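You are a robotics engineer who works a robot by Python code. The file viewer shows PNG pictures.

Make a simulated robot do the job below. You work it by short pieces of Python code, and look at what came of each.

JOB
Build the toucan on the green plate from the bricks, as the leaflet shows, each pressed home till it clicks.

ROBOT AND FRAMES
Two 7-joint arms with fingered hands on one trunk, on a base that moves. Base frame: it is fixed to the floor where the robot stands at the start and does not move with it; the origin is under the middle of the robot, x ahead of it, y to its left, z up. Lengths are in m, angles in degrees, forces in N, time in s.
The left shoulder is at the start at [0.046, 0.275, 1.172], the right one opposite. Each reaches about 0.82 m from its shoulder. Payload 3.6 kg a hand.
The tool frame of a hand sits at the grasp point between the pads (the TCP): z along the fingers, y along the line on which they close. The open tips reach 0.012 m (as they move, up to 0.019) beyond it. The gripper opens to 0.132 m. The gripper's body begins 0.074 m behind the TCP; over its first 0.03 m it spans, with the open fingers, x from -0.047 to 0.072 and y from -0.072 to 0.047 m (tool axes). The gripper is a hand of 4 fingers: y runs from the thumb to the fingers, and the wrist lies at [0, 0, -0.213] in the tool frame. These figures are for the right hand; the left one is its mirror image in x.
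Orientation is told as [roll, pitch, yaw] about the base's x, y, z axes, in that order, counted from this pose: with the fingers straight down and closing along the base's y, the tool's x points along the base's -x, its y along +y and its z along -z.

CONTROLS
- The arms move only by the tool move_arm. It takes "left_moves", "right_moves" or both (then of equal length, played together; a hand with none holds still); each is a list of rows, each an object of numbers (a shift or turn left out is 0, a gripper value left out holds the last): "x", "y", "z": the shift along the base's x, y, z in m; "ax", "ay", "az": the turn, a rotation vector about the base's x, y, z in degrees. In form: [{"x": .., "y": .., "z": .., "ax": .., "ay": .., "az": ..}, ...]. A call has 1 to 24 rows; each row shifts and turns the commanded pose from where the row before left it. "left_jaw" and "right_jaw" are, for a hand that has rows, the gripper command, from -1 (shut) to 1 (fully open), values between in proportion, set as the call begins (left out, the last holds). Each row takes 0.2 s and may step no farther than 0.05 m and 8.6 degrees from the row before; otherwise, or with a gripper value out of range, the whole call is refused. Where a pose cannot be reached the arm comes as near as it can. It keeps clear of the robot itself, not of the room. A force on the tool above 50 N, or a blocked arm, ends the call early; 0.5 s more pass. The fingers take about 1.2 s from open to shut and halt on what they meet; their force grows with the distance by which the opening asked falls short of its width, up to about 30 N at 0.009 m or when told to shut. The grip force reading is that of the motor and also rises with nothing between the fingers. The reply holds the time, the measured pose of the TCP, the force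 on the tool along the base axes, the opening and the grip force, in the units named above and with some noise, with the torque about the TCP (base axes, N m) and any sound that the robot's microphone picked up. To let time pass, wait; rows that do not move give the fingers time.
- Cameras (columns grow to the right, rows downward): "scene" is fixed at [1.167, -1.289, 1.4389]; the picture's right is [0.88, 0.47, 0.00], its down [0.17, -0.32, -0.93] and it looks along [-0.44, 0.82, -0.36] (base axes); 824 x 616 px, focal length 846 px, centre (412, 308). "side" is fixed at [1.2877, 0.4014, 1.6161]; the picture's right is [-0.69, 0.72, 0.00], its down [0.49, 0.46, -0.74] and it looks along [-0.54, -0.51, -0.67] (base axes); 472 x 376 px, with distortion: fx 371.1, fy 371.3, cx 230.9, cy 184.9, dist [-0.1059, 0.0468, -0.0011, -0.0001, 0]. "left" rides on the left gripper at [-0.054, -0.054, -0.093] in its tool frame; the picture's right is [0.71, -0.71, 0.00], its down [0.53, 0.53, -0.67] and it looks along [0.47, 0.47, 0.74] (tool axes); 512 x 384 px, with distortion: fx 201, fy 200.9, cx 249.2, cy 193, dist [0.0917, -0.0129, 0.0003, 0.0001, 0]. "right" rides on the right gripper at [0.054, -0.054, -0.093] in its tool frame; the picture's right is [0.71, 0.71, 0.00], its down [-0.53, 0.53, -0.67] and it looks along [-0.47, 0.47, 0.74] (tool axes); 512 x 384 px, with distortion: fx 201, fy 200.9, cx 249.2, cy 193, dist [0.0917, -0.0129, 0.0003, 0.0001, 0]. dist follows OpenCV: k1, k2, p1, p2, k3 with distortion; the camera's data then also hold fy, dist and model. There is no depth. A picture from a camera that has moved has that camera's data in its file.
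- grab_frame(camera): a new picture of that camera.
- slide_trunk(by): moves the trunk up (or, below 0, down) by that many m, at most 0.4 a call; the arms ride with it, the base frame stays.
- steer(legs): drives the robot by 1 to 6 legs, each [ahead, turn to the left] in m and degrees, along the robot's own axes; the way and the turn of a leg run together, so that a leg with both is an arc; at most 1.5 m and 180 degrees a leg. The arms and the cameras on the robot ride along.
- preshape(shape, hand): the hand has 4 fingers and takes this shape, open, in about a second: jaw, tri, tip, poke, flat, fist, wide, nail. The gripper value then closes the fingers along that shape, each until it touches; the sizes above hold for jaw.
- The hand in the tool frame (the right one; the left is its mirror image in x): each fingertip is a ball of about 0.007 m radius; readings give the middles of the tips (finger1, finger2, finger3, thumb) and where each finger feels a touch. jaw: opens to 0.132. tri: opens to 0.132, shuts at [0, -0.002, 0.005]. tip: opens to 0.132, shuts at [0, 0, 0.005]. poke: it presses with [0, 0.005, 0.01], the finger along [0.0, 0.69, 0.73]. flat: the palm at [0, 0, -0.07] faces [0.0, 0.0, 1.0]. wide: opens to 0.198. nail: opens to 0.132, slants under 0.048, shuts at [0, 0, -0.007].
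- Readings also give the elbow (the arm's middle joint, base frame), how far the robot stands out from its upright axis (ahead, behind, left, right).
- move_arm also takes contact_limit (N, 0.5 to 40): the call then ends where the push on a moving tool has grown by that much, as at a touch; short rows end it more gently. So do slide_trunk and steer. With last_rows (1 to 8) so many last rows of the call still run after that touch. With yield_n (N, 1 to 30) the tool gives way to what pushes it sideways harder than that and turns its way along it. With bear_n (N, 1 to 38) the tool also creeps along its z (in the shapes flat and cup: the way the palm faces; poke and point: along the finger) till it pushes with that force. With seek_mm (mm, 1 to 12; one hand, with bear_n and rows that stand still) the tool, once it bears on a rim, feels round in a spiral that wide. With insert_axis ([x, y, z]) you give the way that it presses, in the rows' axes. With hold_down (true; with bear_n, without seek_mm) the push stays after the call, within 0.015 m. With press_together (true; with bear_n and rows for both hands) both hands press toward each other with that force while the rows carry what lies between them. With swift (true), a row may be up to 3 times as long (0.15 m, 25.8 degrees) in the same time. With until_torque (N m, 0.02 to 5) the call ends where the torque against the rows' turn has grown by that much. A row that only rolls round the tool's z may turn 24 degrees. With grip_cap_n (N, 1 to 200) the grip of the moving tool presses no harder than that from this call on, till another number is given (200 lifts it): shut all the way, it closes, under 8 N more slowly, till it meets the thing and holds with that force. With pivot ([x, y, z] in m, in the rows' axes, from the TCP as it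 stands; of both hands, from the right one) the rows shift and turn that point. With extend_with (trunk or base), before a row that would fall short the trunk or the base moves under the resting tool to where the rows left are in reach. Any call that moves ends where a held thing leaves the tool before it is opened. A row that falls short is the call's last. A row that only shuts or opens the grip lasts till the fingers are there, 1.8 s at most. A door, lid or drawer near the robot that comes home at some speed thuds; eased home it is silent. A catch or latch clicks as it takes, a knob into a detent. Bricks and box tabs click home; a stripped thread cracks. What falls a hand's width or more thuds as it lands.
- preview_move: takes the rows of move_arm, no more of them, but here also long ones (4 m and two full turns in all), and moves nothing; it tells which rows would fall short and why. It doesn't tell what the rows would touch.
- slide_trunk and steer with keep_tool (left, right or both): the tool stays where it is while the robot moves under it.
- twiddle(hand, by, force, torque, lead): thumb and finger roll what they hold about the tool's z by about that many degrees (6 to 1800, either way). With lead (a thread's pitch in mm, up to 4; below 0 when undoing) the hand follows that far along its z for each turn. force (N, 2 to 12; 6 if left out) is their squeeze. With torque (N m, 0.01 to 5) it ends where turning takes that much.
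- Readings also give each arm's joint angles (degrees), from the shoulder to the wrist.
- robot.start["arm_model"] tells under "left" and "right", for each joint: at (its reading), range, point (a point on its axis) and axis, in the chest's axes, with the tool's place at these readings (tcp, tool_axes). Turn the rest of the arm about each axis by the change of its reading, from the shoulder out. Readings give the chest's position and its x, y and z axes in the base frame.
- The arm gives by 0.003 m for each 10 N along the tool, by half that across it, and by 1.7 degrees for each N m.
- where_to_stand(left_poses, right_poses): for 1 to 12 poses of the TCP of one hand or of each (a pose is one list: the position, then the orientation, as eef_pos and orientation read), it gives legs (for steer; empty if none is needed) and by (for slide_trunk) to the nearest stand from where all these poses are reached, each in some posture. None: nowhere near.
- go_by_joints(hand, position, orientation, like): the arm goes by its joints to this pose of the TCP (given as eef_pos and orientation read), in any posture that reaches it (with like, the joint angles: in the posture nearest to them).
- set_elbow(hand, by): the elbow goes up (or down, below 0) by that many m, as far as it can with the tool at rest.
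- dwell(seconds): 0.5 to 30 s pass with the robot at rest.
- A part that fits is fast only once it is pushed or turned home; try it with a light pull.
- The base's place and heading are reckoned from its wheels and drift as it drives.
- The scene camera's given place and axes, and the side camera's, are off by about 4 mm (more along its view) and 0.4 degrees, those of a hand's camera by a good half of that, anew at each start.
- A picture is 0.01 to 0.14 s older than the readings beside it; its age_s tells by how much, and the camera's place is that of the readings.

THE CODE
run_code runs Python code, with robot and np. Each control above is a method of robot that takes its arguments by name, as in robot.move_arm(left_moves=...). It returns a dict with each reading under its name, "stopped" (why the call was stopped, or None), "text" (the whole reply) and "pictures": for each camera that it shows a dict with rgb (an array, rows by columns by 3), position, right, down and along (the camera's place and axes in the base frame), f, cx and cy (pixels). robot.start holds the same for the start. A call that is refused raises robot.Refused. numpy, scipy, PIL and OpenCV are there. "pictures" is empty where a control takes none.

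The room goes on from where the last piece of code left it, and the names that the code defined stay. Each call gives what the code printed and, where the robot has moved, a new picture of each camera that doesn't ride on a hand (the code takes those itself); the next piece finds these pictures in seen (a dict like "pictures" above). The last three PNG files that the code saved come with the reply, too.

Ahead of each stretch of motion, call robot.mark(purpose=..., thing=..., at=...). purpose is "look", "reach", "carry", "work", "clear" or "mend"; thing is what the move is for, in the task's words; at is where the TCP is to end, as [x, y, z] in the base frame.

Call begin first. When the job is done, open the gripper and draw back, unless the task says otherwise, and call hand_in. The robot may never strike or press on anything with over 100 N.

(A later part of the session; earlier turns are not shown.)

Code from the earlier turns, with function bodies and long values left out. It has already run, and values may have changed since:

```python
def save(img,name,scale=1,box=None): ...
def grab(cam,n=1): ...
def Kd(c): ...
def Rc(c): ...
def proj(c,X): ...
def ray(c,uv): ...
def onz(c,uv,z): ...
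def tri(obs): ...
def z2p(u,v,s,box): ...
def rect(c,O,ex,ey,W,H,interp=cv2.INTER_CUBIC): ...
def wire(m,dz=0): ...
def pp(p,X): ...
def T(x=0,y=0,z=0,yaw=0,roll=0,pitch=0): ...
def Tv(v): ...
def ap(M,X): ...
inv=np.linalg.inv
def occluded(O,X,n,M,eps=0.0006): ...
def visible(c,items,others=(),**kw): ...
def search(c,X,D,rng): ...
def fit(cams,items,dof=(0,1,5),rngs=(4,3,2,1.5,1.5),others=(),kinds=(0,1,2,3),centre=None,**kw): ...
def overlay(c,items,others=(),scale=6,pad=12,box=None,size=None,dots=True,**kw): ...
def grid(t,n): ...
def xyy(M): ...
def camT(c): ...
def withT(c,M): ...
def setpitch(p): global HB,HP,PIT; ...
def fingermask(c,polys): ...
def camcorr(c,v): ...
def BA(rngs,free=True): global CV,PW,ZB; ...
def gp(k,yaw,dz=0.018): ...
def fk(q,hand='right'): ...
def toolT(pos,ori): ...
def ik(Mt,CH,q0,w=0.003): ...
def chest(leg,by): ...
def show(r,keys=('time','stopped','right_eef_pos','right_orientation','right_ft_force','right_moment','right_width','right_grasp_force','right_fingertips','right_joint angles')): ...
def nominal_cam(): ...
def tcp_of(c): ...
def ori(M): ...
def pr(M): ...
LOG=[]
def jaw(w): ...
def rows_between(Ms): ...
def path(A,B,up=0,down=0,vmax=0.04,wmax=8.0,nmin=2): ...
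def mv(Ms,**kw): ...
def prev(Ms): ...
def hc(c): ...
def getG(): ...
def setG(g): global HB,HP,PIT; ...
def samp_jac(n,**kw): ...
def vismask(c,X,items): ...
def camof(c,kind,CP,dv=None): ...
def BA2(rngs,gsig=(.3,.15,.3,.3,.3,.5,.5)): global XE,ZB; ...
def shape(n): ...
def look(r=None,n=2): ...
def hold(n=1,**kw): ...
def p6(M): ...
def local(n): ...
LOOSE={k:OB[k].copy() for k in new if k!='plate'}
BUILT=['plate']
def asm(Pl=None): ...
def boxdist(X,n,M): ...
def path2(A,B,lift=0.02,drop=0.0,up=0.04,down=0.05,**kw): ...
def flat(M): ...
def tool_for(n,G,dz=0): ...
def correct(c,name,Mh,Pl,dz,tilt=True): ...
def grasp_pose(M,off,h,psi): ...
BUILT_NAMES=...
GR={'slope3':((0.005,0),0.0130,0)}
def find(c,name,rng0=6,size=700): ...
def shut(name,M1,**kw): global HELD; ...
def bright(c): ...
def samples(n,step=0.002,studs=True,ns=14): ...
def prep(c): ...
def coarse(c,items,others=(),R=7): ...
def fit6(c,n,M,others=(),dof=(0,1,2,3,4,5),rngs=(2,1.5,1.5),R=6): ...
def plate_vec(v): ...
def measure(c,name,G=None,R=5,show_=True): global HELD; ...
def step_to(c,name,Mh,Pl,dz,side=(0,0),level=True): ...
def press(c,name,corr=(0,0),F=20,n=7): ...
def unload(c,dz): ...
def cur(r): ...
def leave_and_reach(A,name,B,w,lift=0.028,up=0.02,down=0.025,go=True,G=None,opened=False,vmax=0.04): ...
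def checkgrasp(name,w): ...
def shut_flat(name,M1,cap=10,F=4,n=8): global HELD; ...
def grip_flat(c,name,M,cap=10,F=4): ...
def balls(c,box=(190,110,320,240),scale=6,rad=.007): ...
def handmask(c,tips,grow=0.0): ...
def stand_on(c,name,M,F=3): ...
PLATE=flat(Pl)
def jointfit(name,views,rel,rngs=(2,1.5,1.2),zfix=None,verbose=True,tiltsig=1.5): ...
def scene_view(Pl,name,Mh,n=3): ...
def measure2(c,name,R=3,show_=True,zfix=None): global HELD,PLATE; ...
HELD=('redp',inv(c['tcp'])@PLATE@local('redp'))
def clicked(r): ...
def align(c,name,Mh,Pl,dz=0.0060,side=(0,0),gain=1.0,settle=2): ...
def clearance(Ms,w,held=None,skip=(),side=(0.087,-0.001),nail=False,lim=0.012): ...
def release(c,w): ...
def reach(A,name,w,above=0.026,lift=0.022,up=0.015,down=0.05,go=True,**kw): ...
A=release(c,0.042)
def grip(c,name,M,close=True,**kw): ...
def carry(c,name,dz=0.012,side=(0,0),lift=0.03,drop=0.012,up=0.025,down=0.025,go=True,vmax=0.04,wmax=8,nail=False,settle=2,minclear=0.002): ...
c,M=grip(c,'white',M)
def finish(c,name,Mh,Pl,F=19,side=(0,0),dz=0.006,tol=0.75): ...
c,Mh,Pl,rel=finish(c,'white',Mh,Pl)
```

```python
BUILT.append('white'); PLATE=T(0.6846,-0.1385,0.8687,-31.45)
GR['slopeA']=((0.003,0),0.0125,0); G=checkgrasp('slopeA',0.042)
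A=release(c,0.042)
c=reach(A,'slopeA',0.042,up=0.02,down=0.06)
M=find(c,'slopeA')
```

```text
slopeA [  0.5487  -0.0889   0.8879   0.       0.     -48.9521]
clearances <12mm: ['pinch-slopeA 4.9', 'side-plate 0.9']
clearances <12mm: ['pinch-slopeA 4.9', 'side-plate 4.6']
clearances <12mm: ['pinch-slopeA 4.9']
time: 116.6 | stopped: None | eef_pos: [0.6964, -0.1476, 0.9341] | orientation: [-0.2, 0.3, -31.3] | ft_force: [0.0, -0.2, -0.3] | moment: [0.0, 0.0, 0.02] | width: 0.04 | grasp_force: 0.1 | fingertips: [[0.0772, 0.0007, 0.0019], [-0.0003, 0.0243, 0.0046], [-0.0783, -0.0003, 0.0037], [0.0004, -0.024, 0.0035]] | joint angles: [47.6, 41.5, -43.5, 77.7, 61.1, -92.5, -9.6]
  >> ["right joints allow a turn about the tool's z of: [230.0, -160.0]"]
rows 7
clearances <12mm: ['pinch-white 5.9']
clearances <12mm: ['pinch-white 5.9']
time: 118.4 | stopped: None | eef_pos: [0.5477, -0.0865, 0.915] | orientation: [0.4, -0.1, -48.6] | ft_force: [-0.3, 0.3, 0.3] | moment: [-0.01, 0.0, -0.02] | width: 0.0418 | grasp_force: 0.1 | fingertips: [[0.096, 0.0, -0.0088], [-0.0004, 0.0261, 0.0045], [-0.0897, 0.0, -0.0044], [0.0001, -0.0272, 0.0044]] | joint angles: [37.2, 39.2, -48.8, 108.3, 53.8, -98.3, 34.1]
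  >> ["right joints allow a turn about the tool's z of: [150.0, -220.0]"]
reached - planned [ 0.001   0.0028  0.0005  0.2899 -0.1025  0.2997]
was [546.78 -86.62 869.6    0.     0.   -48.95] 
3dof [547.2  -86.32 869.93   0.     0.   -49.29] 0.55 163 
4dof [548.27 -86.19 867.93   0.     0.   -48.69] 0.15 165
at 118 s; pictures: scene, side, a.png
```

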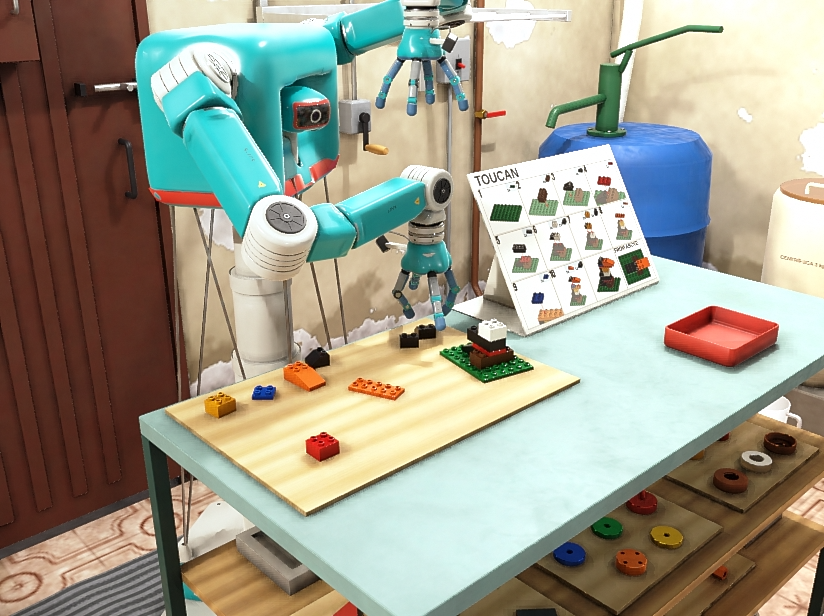

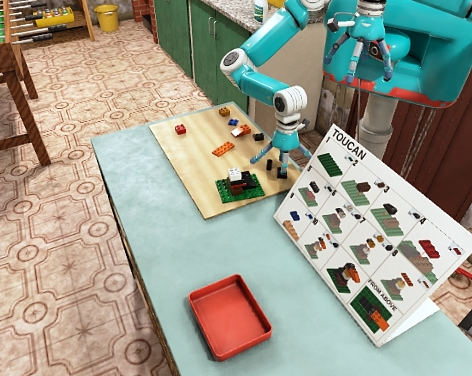

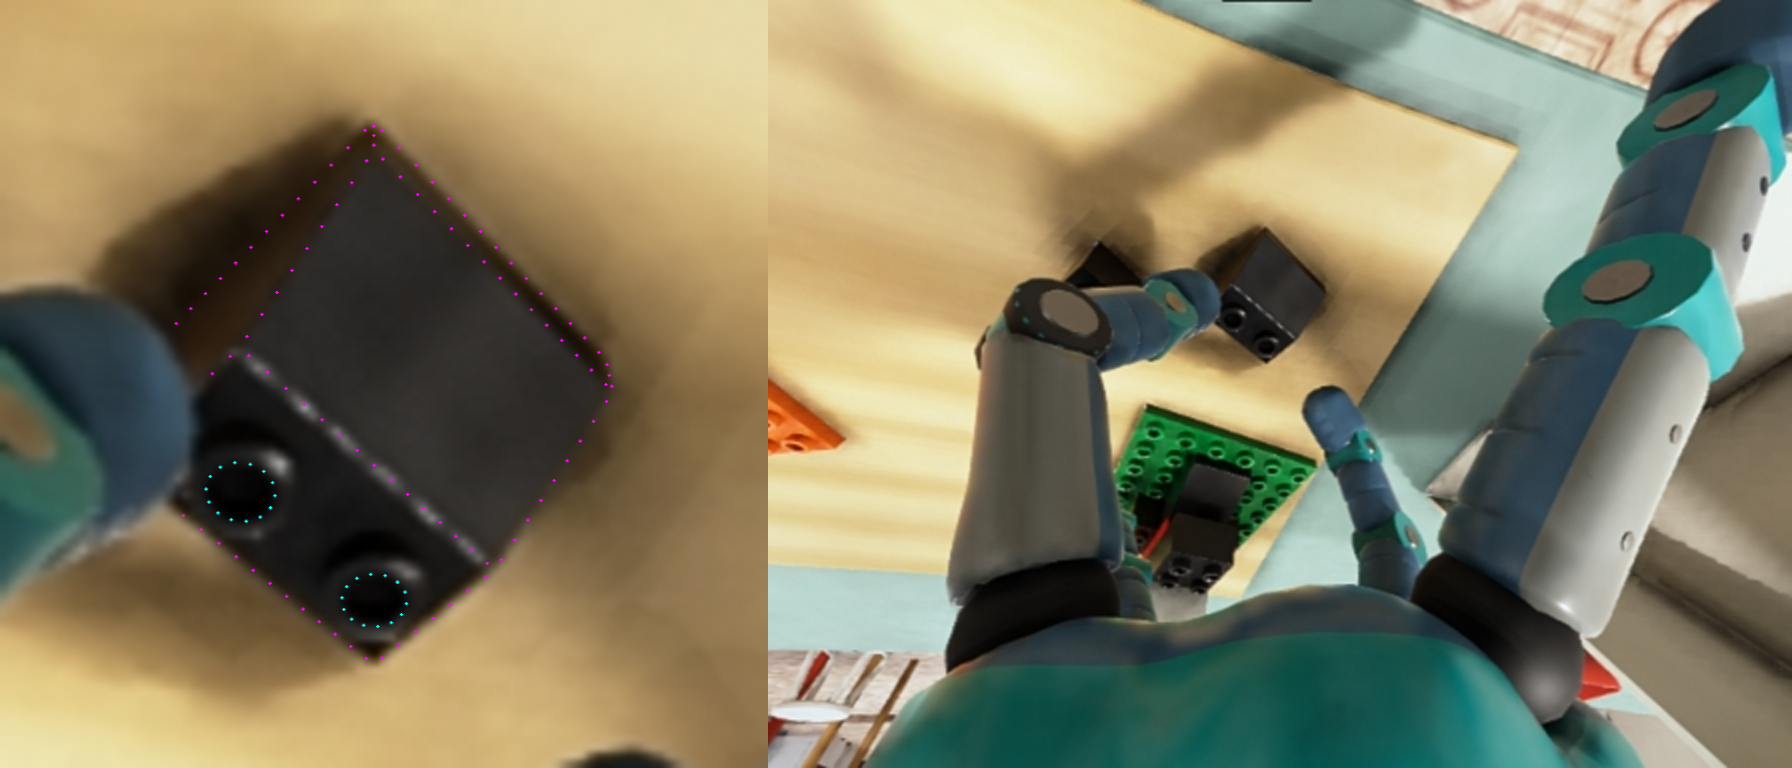

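```python
def path2(A,B,lift=0.02,drop=0.0,up=0.04,down=0.05,**kw):
    A2=T(z=lift)@A; B2=T(z=drop)@B
    pre=[] if not lift else ([A] if lift<=0.032 else [A,T(z=lift*.4)@A])
    return pre+path(A2,B2,up=up,down=down,**kw)+([B] if drop else [])
GR['slopeA']=((0.0025,0),0.0130,0)
c,M=grip(c,'slopeA',M)
assert HELD[0]=='slopeA' and LOG[-1]['right_grasp_force']>20
for kw in (dict(lift=0.05,drop=0.012,up=0.05,down=0.03),dict(lift=0.06,drop=0.012,up=0.04,down=0.025)):
    carry(c,'slopeA',dz=0.010,side=(-0.004,0),go=False,**kw)
```

```text
time: 119.4 | stopped: None | eef_pos: [0.5488, -0.0907, 0.887] | orientation: [-0.2, 0.0, -48.6] | ft_force: [-0.1, 0.5, -0.2] | moment: [-0.01, -0.04, -0.03] | width: 0.0418 | grasp_force: 0.1 | fingertips: [[0.096, 0.0, -0.0088], [-0.0004, 0.0261, 0.0045], [-0.0897, 0.0, -0.0044], [0.0001, -0.0272, 0.0044]] | joint angles: [35.3, 38.7, -50.3, 105.2, 51.8, -94.9, 32.0]
  >> ["right joints allow a turn about the tool's z of: [170.0, -220.0]"]
tool vs wanted (tool axes) [-1.7  -1.79  0.58  0.31  0.08 -0.07] 0.31 192
time: 120.9 | stopped: None | eef_pos: [0.5489, -0.0909, 0.8873] | orientation: [-0.2, -0.1, -48.6] | ft_force: [-0.5, 0.0, 0.3] | moment: [0.0, 0.03, 0.01] | width: 0.0272 | grasp_force: 29.7 | fingertips: [[0.0884, 0.0008, -0.0032], [-0.0003, 0.0192, 0.0051], [-0.0877, -0.0001, -0.0023], [-0.0004, -0.0192, 0.0045]] | joint angles: [35.3, 38.7, -50.3, 105.2, 51.8, -94.9, 32.0]
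  >> ['right_mean force: [0.05, -0.34, 0.02]', 'right_touch: [-, [0.0, 0.0163, 0.0049], -, [0.0009, -0.0158, 0.0043]]', "right joints allow a turn about the tool's z of: [170.0, -220.0]"]
in hand [ -4.53   0.3  -17.05  -0.85   1.9   -0.13] 0.27 128
rows 9 [  0.6713  -0.1307   0.9469   0.       0.     -31.351 ]
clearances <12mm: ['pinch-black24 11.0', 'held-black24 5.6', 'pinch-white 8.9', 'held-white 4.8']
every row is in reach
right fingertips at the last pose, as now bent (base frame): [[0.596, -0.084, 0.951], [0.681, -0.113, 0.943], [0.747, -0.176, 0.95], [0.662, -0.146, 0.944]]
rows 8 [  0.6713  -0.1307   0.9469   0.       0.     -31.351 ]
clearances <12mm: ['pinch-black24 11.0', 'held-black24 5.6', 'pinch-white 8.9', 'held-white 4.8']
every row is in reach
right fingertips at the last pose, as now bent (base frame): [[0.596, -0.084, 0.951], [0.681, -0.113, 0.943], [0.747, -0.175, 0.95], [0.662, -0.146, 0.944]]
at 121 s; pictures: scene, side, a.png
```

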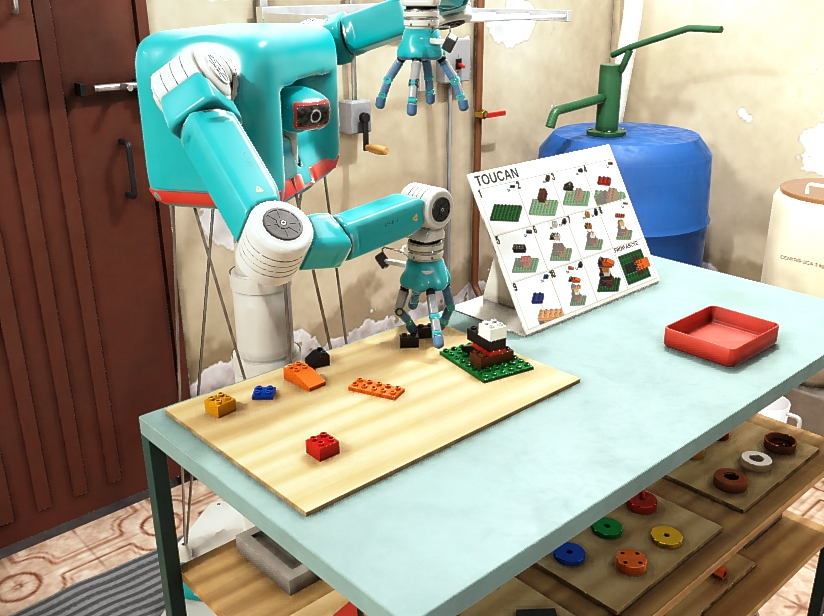

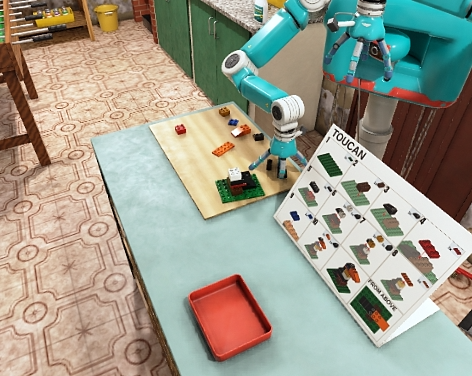

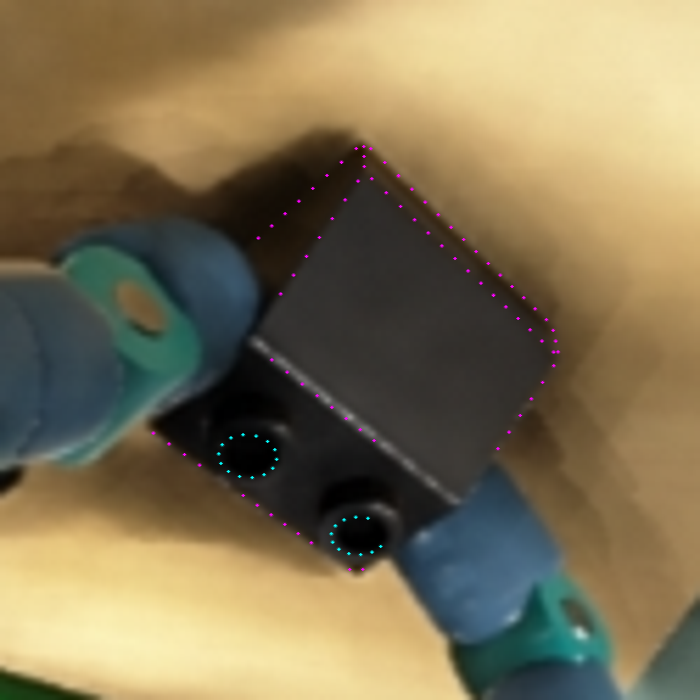

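```python
c=carry(c,'slopeA',dz=0.010,side=(-0.004,0),lift=0.05,drop=0.012,up=0.05,down=0.03)
Mh,Pl,rel=measure2(c,'slopeA',R=4)
```

```text
rows 9 [  0.6713  -0.1307   0.9469   0.       0.     -31.351 ]
clearances <12mm: ['pinch-black24 11.0', 'held-black24 5.6', 'pinch-white 8.9', 'held-white 4.8']
time: 123.3 | stopped: None | eef_pos: [0.6716, -0.1299, 0.9469] | orientation: [0.3, 0.1, -31.5] | ft_force: [0.3, 0.0, 0.0] | moment: [0.04, -0.02, 0.0] | width: 0.0272 | grasp_force: 30.1 | fingertips: [[0.0747, 0.0003, 0.0032], [-0.0003, 0.0192, 0.0051], [-0.0771, -0.0001, 0.0035], [-0.0004, -0.0192, 0.0045]] | joint angles: [49.1, 44.6, -48.6, 85.8, 65.0, -91.4, -1.6]
  >> ['right_mean force: [-0.3, 0.05, -0.02]', 'right_touch: [-, [-0.0006, 0.0161, 0.0046], -, [0.0002, -0.0156, 0.0042]]', "right joints allow a turn about the tool's z of: [190.0, -170.0]"]
dof 4 plate [ 684.29 -138.46  868.92    0.      0.    -31.24] 0.41 945 | held vs seat [-3.48  0.62  9.77 -0.75  0.27 -0.63]
dof 6 plate [ 684.22 -138.44  868.64   -0.17    0.4   -31.22] 0.39 947 | held vs seat [-3.84  0.47  9.92 -0.58 -0.12 -0.66]
held in hand [ -4.39   0.09 -17.02  -1.08   0.04  -0.54] 0.26 134
joint 1 zfix None [-3.18  1.29  8.37 -0.55  0.62 -0.56] inset [-0.26] cost 352.2
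joint 2 zfix None [-3.08  1.38  8.45  0.07 -0.94 -0.62] inset [-0.19  0.08] cost 587.8
in hand (joint) [ -3.64   0.98 -18.47  -0.43  -0.76  -0.47] plate in scene [ 681.37 -134.35  867.63   -0.      0.06  -31.54]
at 123 s; pictures: scene, side, a.png
```

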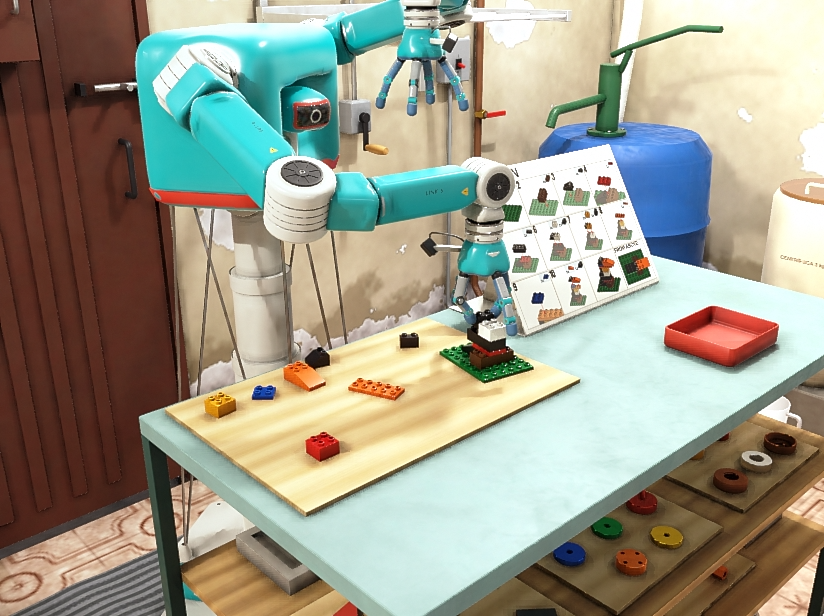

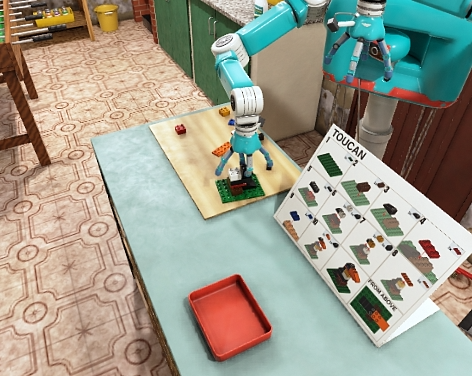

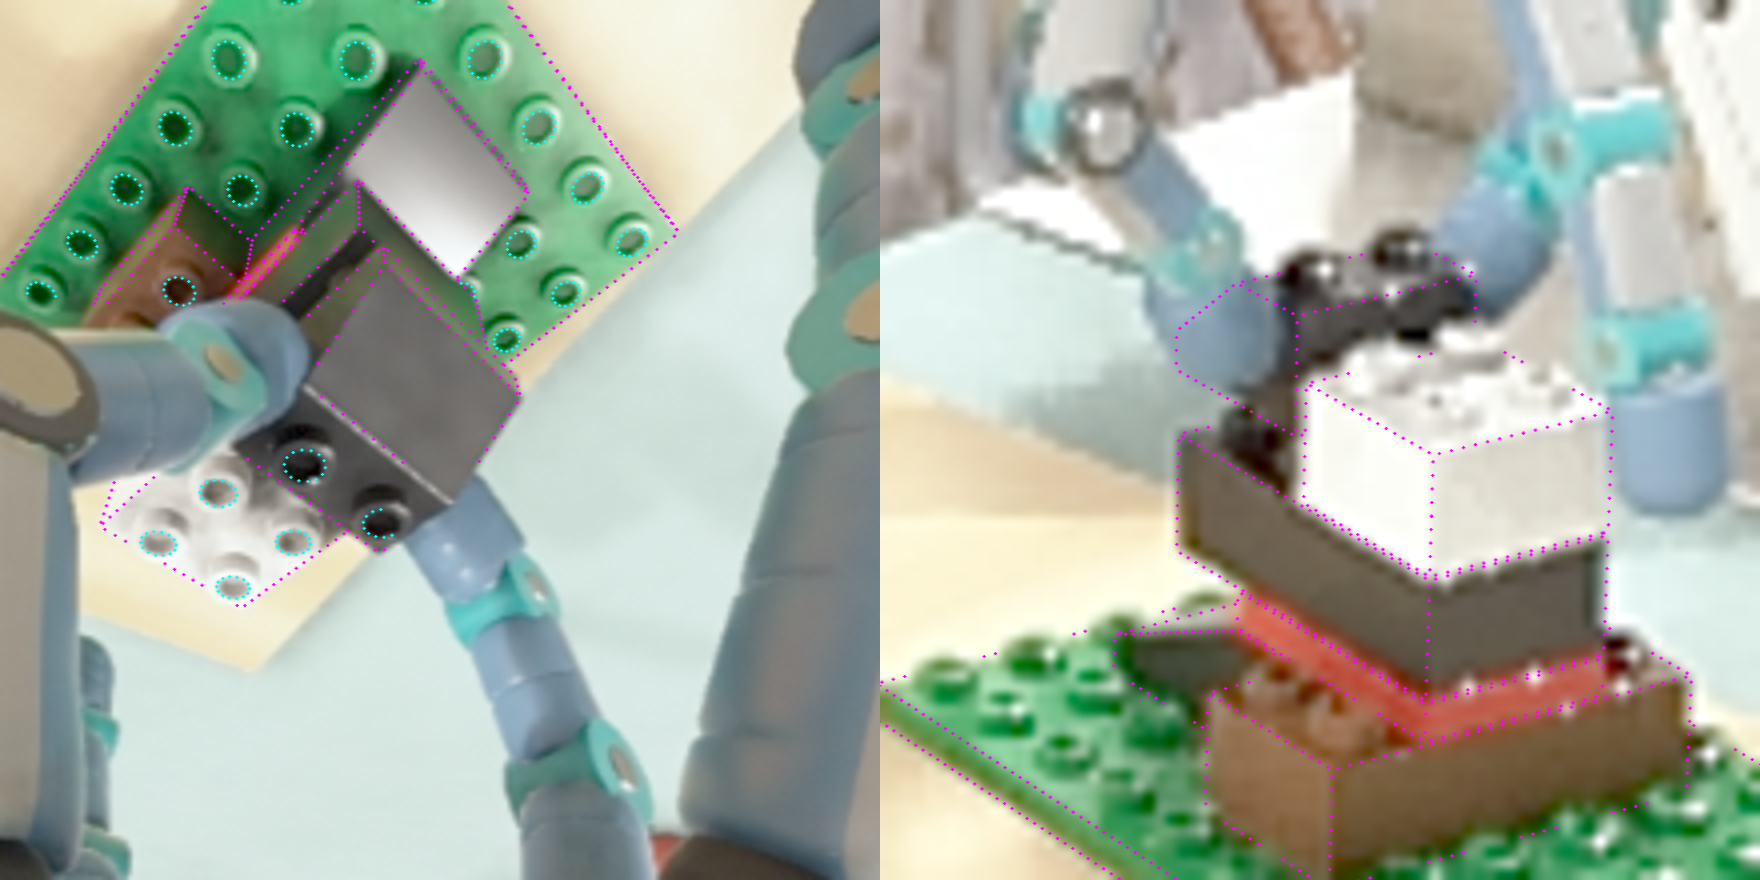

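```python
import re
def touchy():
    ys=[]
    for r_ in LOG[::-1][:3]:
        t=[l for l in r_['text'].split('\n') if l.startswith('right_touch')]
        if not t or r_['right_grasp_force']<20: break
        v=re.findall(r'\[(-?[\d.]+), (-?[\d.]+), (-?[\d.]+)\]',t[0])
        if len(v)==2: ys.append((float(v[0][1])+float(v[1][1]))/2)
    return (np.mean(ys)+0.0003) if ys else None
_m2=measure2
def measure2(c,name,R=3,show_=True,zfix=None,blend=0.5):
    global HELD
    Mh,Pl,rel=_m2(c,name,R,show_,zfix); ty=touchy()
    if ty is not None and blend:
        cen=ap(Mh,[0,0,.012]); v=cen-hc(c)['position']; yax=c['tcp'][:3,1]; e=ty-(cen-c['tcp'][:3,3])@yax
        Mh=T(*(v/(v@yax)*e*blend))@Mh; HELD=(name,inv(c['tcp'])@Mh); rel=p6(inv(Pl@local(name))@Mh); print('touch y %.2f, off by %.2f -> rel'%(ty*1e3,e*1e3),rel)
    return Mh,Pl,rel
Mh=T(*plate_vec([-.0003,-.0003,.0005]))@Mh
c,Mh,Pl,rel=finish(c,'slopeA',Mh,Pl,side=(-0.0002,0),F=21)
```

```text
cmd in plate axes [ 2.75 -0.86 -2.95]
time: 124.4 | stopped: None | eef_pos: [0.6741, -0.1314, 0.9438] | orientation: [0.0, -0.2, -30.9] | ft_force: [0.1, -0.4, 0.0] | moment: [0.0, 0.02, -0.01] | width: 0.0272 | grasp_force: 29.7 | fingertips: [[0.0747, 0.0003, 0.0032], [-0.0003, 0.0192, 0.0051], [-0.0771, -0.0001, 0.0035], [-0.0004, -0.0192, 0.0045]] | joint angles: [49.4, 44.2, -49.0, 85.1, 64.5, -91.3, -2.3]
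  >> ['right_mean force: [0.06, -0.14, -0.07]', 'right_touch: [-, [-0.0009, 0.0172, 0.0048], -, [-0.0001, -0.0157, 0.0045]]', "right joints allow a turn about the tool's z of: [200.0, -170.0]"]
dof 4 plate [ 684.23 -138.51  868.69    0.      0.    -31.25] 0.41 976 | held vs seat [-1.35  1.57  7.5  -0.74 -1.74 -0.33]
dof 6 plate [ 684.18 -138.51  868.48   -0.18    0.27  -31.26] 0.38 976 | held vs seat [-1.59  1.41  7.64 -0.55 -2.   -0.33]
held in hand [ -4.2    0.18 -17.1   -0.75  -1.53  -0.7 ] 0.31 151
joint 1 zfix None [-1.75  1.34  7.78 -0.34 -1.49 -0.38] inset [0.03] cost 369.8
joint 2 zfix None [-1.28  1.91  6.62 -0.41 -0.94 -0.38] inset [-0.14 -0.17] cost 597.8
in hand (joint) [ -3.9    0.7  -18.09  -0.63  -0.46  -0.75] plate in scene [ 681.5  -134.64  867.76   -0.      0.06  -31.55]
touch y 0.72, off by -0.11 -> rel [-1.33  1.85  6.72 -0.41 -0.94 -0.38]
at 124 s; pictures: scene, side, a.png
```

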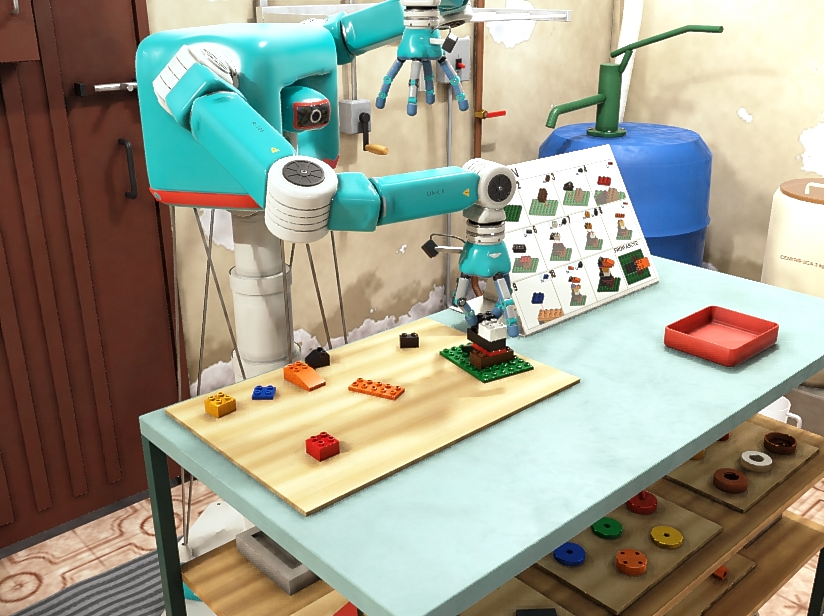

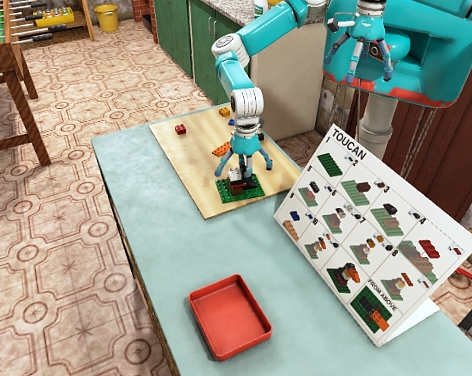

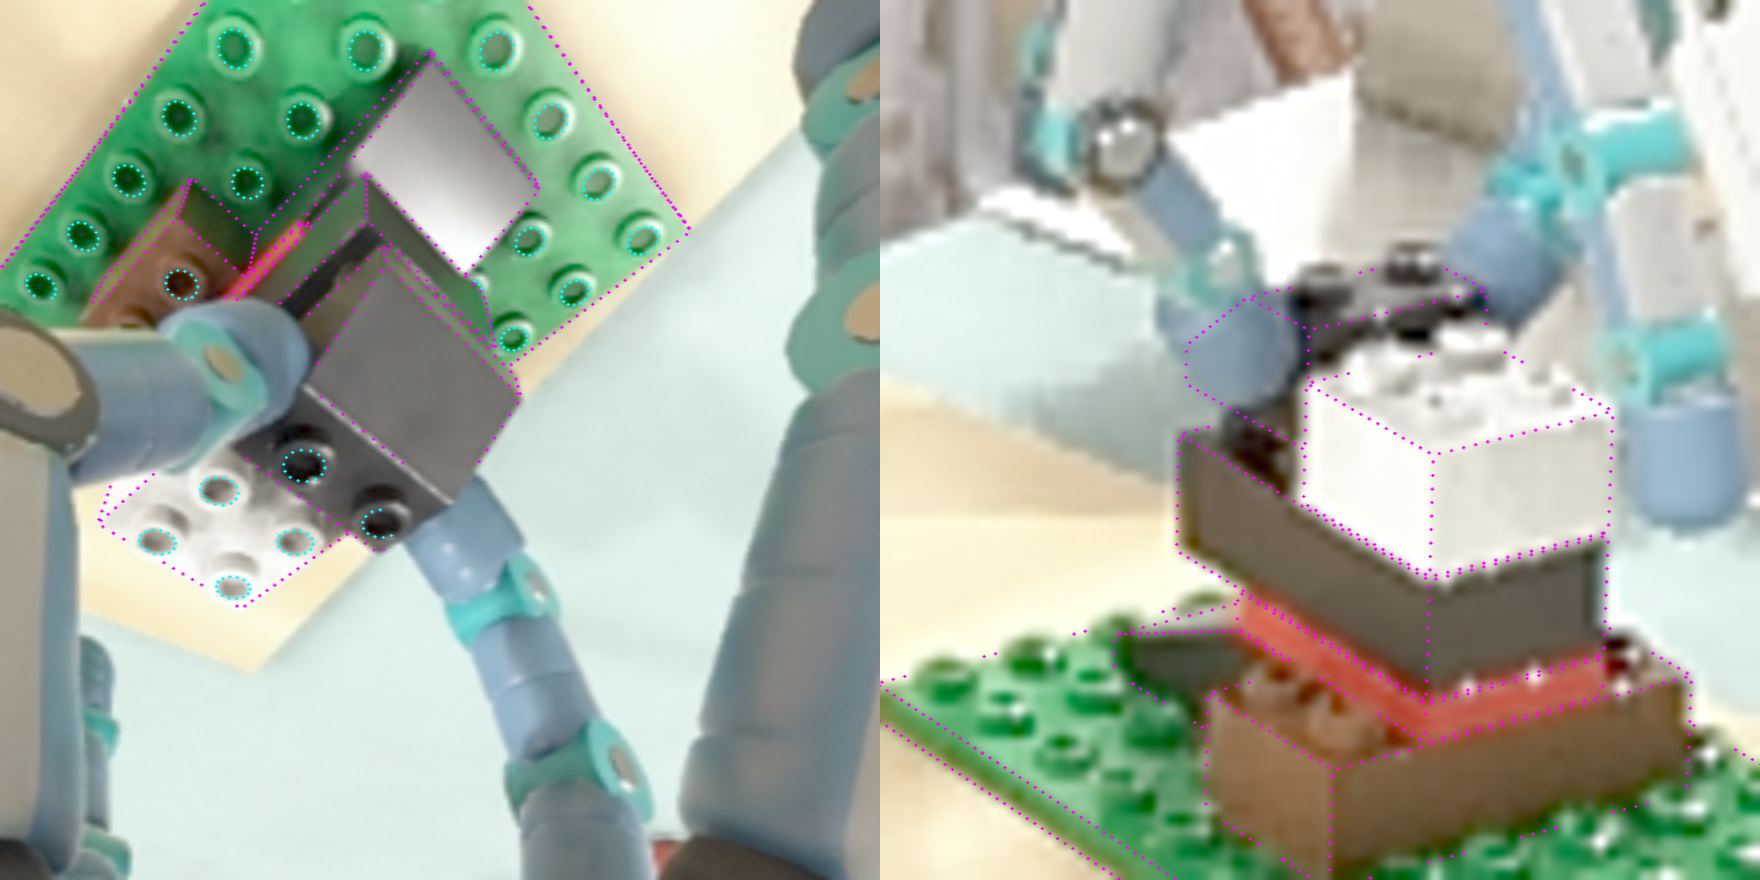

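```python
def step_to(c,name,Mh,Pl,dz,side=(0,0),level=False):
    seat=Pl@local(name); rel=p6(inv(seat)@Mh); A=c['tcp']; o=ori(A)
    Rn=toolT(A[:3,3],[0 if level else o[0],0 if level else o[1],o[2]-(rel[5] if abs(rel[5])>0.45 else 0)]); G=inv(A)@Mh
    p=ap(flat(seat),[side[0],side[1],dz]); Rn[:3,3]+=p-(Rn@G)[:3,3]; return Rn
c,Mh,Pl,rel=finish(c,'slopeA',Mh,Pl,side=(-0.0001,0),F=21,dz=0.0058)
```

```text
cmd in plate axes [ 1.08 -1.69 -0.92]
time: 125.1 | stopped: None | eef_pos: [0.6735, -0.133, 0.9444] | orientation: [0.0, -0.3, -30.9] | ft_force: [-0.1, -0.2, -0.3] | moment: [-0.01, 0.01, 0.04] | width: 0.0272 | grasp_force: 30.1 | fingertips: [[0.0747, 0.0003, 0.0032], [-0.0003, 0.0192, 0.0051], [-0.0771, -0.0001, 0.0035], [-0.0004, -0.0192, 0.0045]] | joint angles: [49.1, 44.5, -49.0, 85.2, 64.6, -91.2, -2.5]
  >> ['right_mean force: [0.24, 0.11, 0.05]', 'right_touch: [-, [0.0004, 0.0159, 0.0047], -, [-0.0001, -0.0156, 0.0041]]', "right joints allow a turn about the tool's z of: [200.0, -170.0]"]
dof 4 plate [ 684.47 -138.01  869.23    0.      0.    -31.21] 0.41 962 | held vs seat [-0.09 -0.72  6.73 -1.11 -0.82 -0.2 ]
dof 6 plate [ 684.42 -138.03  868.98   -0.22    0.32  -31.21] 0.37 962 | held vs seat [-0.38 -0.9   6.89 -0.89 -1.14 -0.19]
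held in hand [ -4.35   0.03 -16.97  -1.12  -0.58  -0.57] 0.19 151
joint 1 zfix None [-0.23 -0.42  5.95 -0.73 -0.13 -0.14] inset [-0.14] cost 357.9
joint 2 zfix None [-0.12 -0.3   5.99 -0.29 -1.16  0.02] inset [-0.12  0.02] cost 571.0
in hand (joint) [ -3.93   0.66 -17.93  -0.56  -0.39  -0.33] plate in scene [ 681.78 -135.29  868.12   -0.03    0.08  -31.51]
touch y 0.68, off by -0.09 -> rel [-0.16 -0.34  6.07 -0.29 -1.16  0.02]
time: 126.7 | stopped: None | eef_pos: [0.6737, -0.1319, 0.9361] | orientation: [0.2, -0.5, -31.0] | ft_force: [-1.7, -2.5, 20.1] | moment: [-0.09, 0.02, -0.02] | width: 0.0287 | grasp_force: 30.3 | fingertips: [[0.0747, 0.0003, 0.0032], [-0.0001, 0.0189, 0.0034], [-0.0771, -0.0001, 0.0035], [-0.0004, -0.0192, 0.0045]] | joint angles: [48.7, 43.7, -49.4, 83.8, 63.6, -90.0, -3.1]
  >> ['right_mean force: [-1.5, -2.42, 15.06]', 'right_touch: [-, [0.0007, 0.0147, 0.0041], -, [-0.0006, -0.0159, 0.0035]]', "right joints allow a turn about the tool's z of: [230.0, -170.0]", 'heard: click']
dof 4 plate [ 684.67 -139.72  867.81    0.      0.    -31.18] 0.4 938 | held vs seat [ 0.24  0.2   0.14 -0.42  0.93  0.37]
dof 6 plate [ 684.62 -139.73  867.62   -0.2     0.26  -31.19] 0.39 939 | held vs seat [ 0.05  0.05  0.27 -0.22  0.67  0.38]
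held in hand [ -4.11   0.32 -15.24  -0.6    1.41   0.18] 0.26 126
joint 1 zfix None [ 0.81  0.68 -1.82 -1.12  1.07 -0.43] inset [-0.51] cost 349.0
joint 2 zfix None [ 1.35  1.16 -2.97 -1.39  1.18 -0.74] inset [-0.74  0.02] cost 532.4
in hand (joint) [ -2.82   1.44 -18.52  -1.82   1.96  -0.94] plate in scene [ 681.65 -134.24  867.74   -0.09    0.04  -31.34]
touch y 0.40, off by -1.41 -> rel [ 0.7   0.44 -1.71 -1.39  1.18 -0.74]
at 127 s; pictures: scene, side, a.png
```

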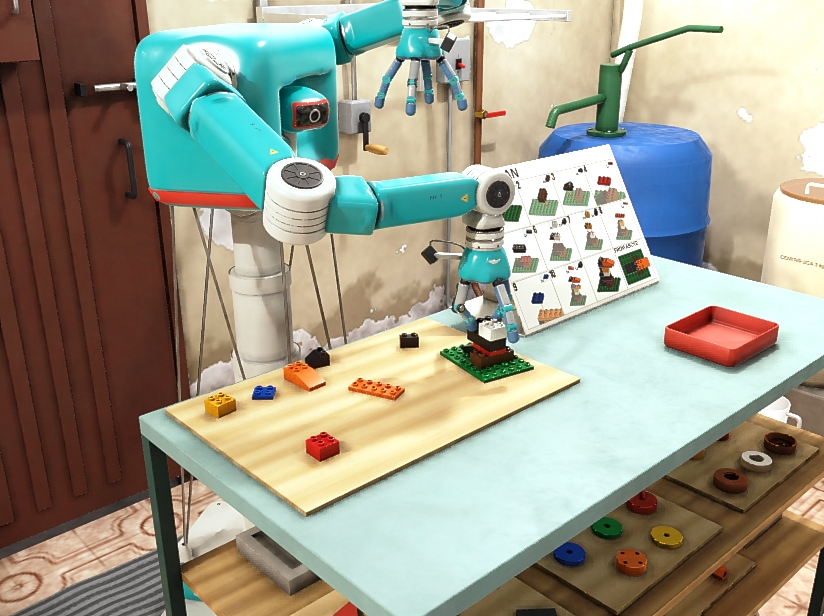

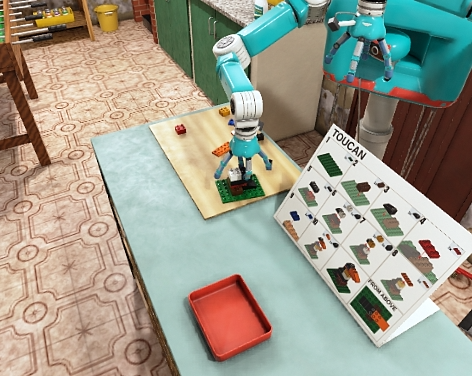

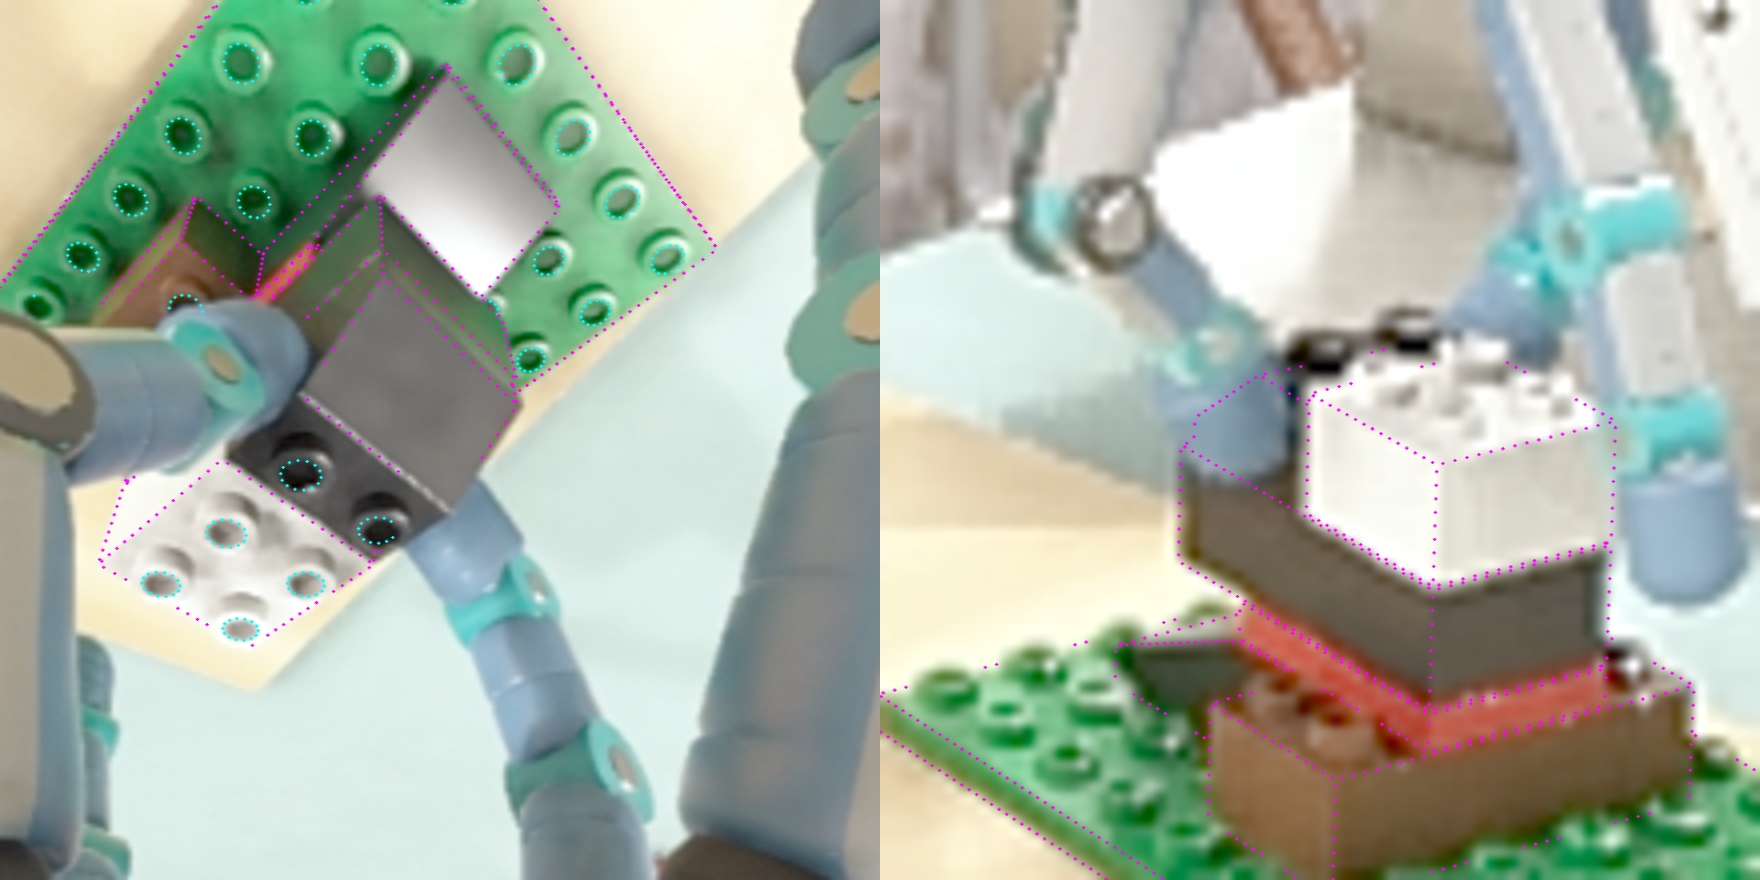

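```python
BUILT.append('slopeA'); PLATE=T(0.6845,-0.1385,0.8687,-31.25)
GR['yellow']=((0,0),0.013,0); G=checkgrasp('yellow',0.044)
reach(c['tcp'],'yellow',0.044,up=0.03,down=0.07,go=False)
A=release(c,0.044)
c=reach(A,'yellow',0.044,up=0.03,down=0.07)
M=find(c,'yellow')
```

```text
yellow [  0.4133  -0.4663   0.8884   0.       0.     -12.9067]
clearances <12mm: ['pinch-yellow 5.9']
clearances <12mm: ['pinch-yellow 5.9']
clearances <12mm: ['pinch-yellow 5.9']
rows 14
clearances <12mm: ['pinch-white 10.6', 'pinch-slopeA 5.9']
clearances <12mm: ['pinch-white 10.6', 'pinch-slopeA 5.9']
every row is in reach
right fingertips at the last pose, as now bent (base frame): [[0.339, -0.448, 0.9], [0.417, -0.446, 0.9], [0.488, -0.482, 0.9], [0.408, -0.484, 0.9]]
time: 127.6 | stopped: None | eef_pos: [0.6716, -0.1316, 0.9343] | orientation: [0.0, -0.2, -31.0] | ft_force: [0.8, -0.2, 0.3] | moment: [0.02, 0.05, -0.03] | width: 0.039 | grasp_force: 0.0 | fingertips: [[0.0767, 0.0008, 0.0031], [0.0009, 0.0246, 0.004], [-0.079, -0.0002, 0.0027], [0.0, -0.0262, 0.0053]] | joint angles: [48.5, 43.9, -49.4, 84.5, 63.8, -90.3, -2.7]
  >> ["right joints allow a turn about the tool's z of: [200.0, -170.0]"]
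rows 14
clearances <12mm: ['pinch-slopeA 5.9']
clearances <12mm: ['pinch-slopeA 5.9']
time: 131.0 | stopped: None | eef_pos: [0.4157, -0.4706, 0.9158] | orientation: [-0.2, 0.0, -12.6] | ft_force: [-0.4, 0.8, -0.3] | moment: [0.0, -0.01, -0.01] | width: 0.0458 | grasp_force: 0.1 | fingertips: [[0.0958, -0.0007, -0.0095], [0.0001, 0.0291, 0.0051], [-0.0938, -0.0002, -0.0072], [0.0002, -0.0294, 0.0044]] | joint angles: [-15.4, 113.4, -44.3, 123.8, 74.9, -28.0, -31.3]
  >> ["right joints allow a turn about the tool's z of: [200.0, -140.0]"]
reached - planned [ 0.0028 -0.0022  0.0005 -0.2027 -0.0011  0.2607]
was [ 413.26 -466.27  869.6     0.      0.    -12.91] 
3dof [ 413.64 -466.07  869.71    0.      0.    -12.99] 0.24 234 
4dof [ 414.   -465.77  868.8     0.      0.    -12.96] 0.16 234
at 131 s; pictures: scene, side, a.png
```

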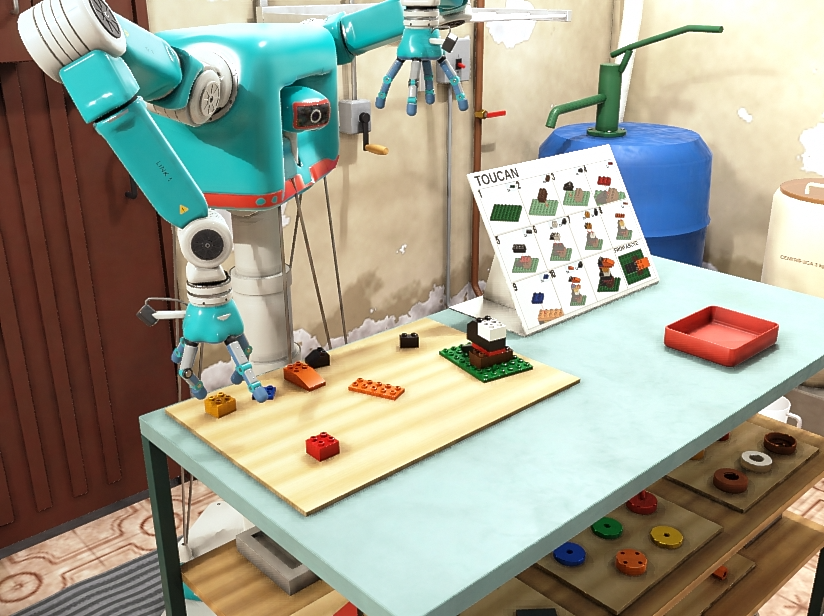

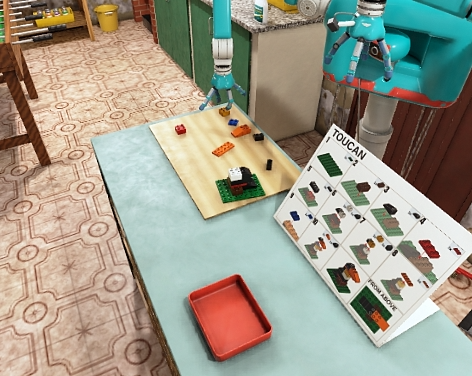

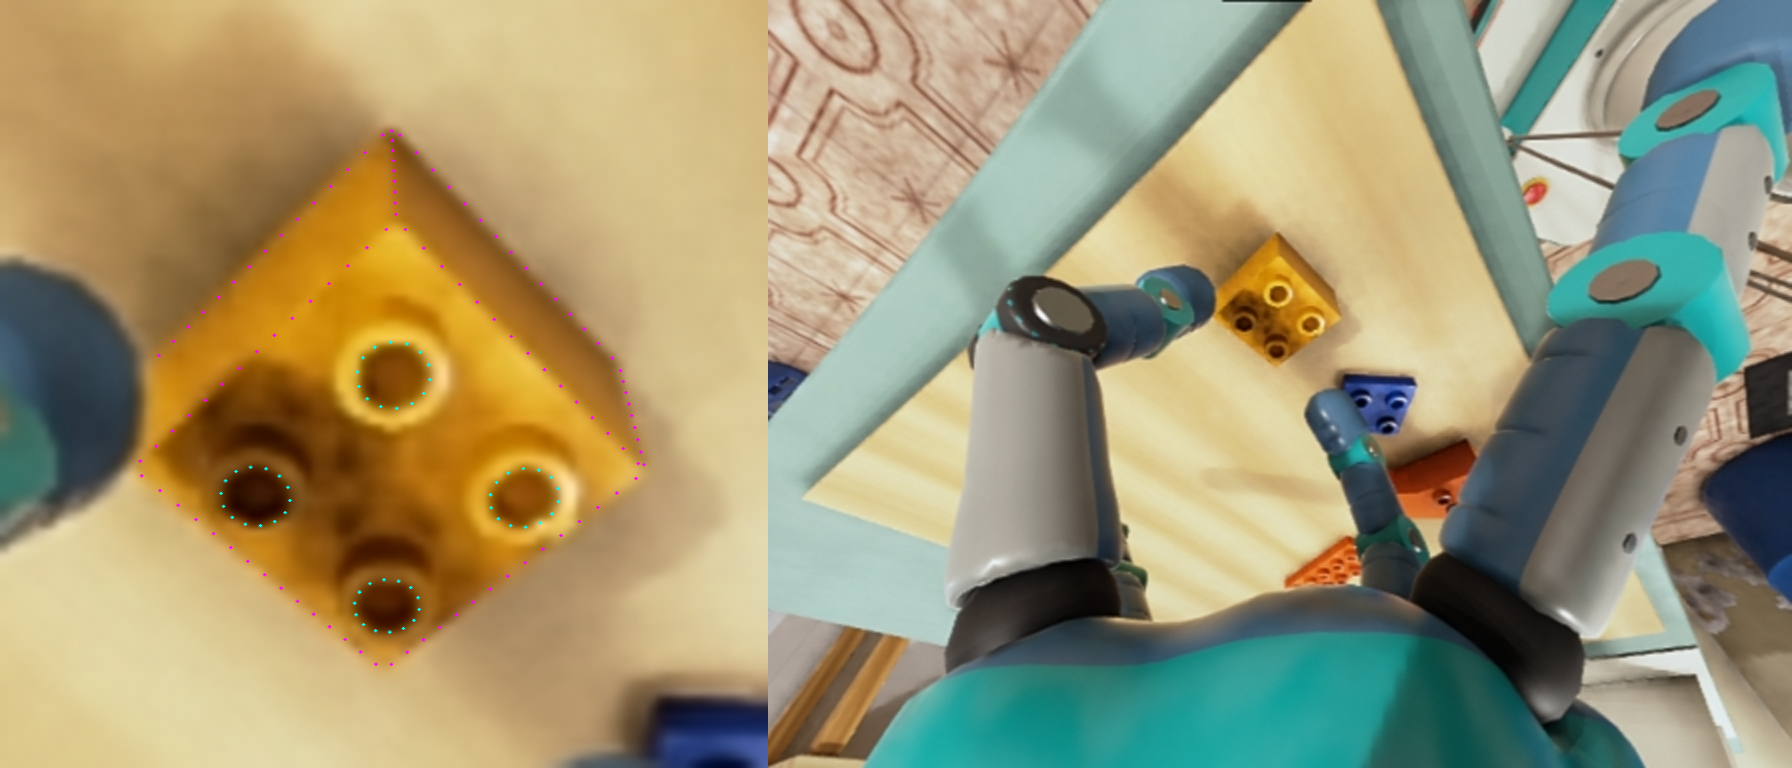

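```python
c,M=grip(c,'yellow',M)
assert HELD[0]=='yellow' and LOG[-1]['right_grasp_force']>20
c=carry(c,'yellow',dz=0.010,lift=0.03,drop=0.0,up=0.07,down=0.05)
Mh,Pl,rel=measure2(c,'yellow',R=4)
```

```text
time: 131.9 | stopped: None | eef_pos: [0.4129, -0.4659, 0.888] | orientation: [-0.2, 0.0, -13.2] | ft_force: [0.0, -0.1, -0.1] | moment: [0.01, 0.01, 0.04] | width: 0.0458 | grasp_force: 0.1 | fingertips: [[0.0958, -0.0007, -0.0095], [0.0001, 0.0291, 0.0051], [-0.0938, -0.0002, -0.0072], [0.0002, -0.0294, 0.0044]] | joint angles: [-15.3, 106.7, -44.1, 121.6, 68.7, -31.5, -28.0]
  >> ["right joints allow a turn about the tool's z of: [200.0, -140.0]"]
tool vs wanted (tool axes) [ 1.    1.09 -0.68  0.18 -0.01  0.21] 0.16 232
time: 133.2 | stopped: None | eef_pos: [0.4128, -0.466, 0.8883] | orientation: [-0.3, 0.0, -13.2] | ft_force: [0.1, 0.1, 0.3] | moment: [0.01, 0.02, 0.0] | width: 0.0298 | grasp_force: 30.5 | fingertips: [[0.0938, -0.0006, -0.008], [-0.0003, 0.0193, 0.0041], [-0.0934, -0.0002, -0.0069], [-0.0004, -0.0192, 0.0045]] | joint angles: [-15.3, 106.8, -44.1, 121.7, 68.7, -31.5, -28.0]
  >> ['right_mean force: [-0.17, 0.08, -0.02]', 'right_touch: [-, [-0.0004, 0.0166, 0.0042], -, [-0.0002, -0.0147, 0.0033]]', "right joints allow a turn about the tool's z of: [200.0, -140.0]"]
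in hand [  0.92   0.96 -18.58  -0.28   0.09   0.08] 0.2 164
rows 14 [  0.6969  -0.1471   0.9677   0.       0.     -31.335 ]
clearances <12mm: ['held-white 6.2', 'held-slopeA 6.3']
time: 136.6 | stopped: None | eef_pos: [0.6953, -0.1463, 0.9668] | orientation: [0.2, 0.1, -30.8] | ft_force: [1.2, 0.5, -0.2] | moment: [-0.03, 0.03, -0.01] | width: 0.03 | grasp_force: 30.5 | fingertips: [[0.0749, 0.0001, 0.0039], [-0.0003, 0.0193, 0.0041], [-0.0748, 0.0003, 0.0039], [0.0001, -0.0187, 0.0037]] | joint angles: [51.6, 45.9, -46.3, 82.1, 66.8, -93.6, -6.6]
  >> ['right_mean force: [0.26, 0.13, -0.22]', 'right_touch: [-, [-0.0005, 0.0171, 0.0041], -, [-0.0002, -0.0148, 0.0043]]', "right joints allow a turn about the tool's z of: [200.0, -170.0]"]
dof 4 plate [ 683.64 -139.13  868.69    0.      0.    -31.1 ] 0.45 1114 | held vs seat [ 0.33  0.1  10.07 -0.6  -0.55  0.21]
dof 6 plate [ 683.66 -139.12  868.7     0.06   -0.02  -31.1 ] 0.45 1114 | held vs seat [ 0.35  0.16 10.04 -0.66 -0.52  0.21]
held in hand [  1.36   1.15 -18.26  -0.9   -0.63  -0.02] 0.19 167
joint 1 zfix None [ 0.07 -0.12 10.58 -0.59 -0.47  0.22] inset [0.08] cost 452.0
joint 2 zfix None [ 0.57  0.47  9.54 -0.15 -0.44  0.4 ] inset [-0.04 -0.16] cost 683.6
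in hand (joint) [  1.59   1.55 -18.73  -0.46  -0.53   0.17] plate in scene [ 680.48 -133.88  867.55    0.02    0.03  -31.26]
touch y 1.35, off by -0.29 -> rel [ 0.43  0.33  9.8  -0.15 -0.44  0.4 ]
at 137 s; pictures: scene, side, a.png
```

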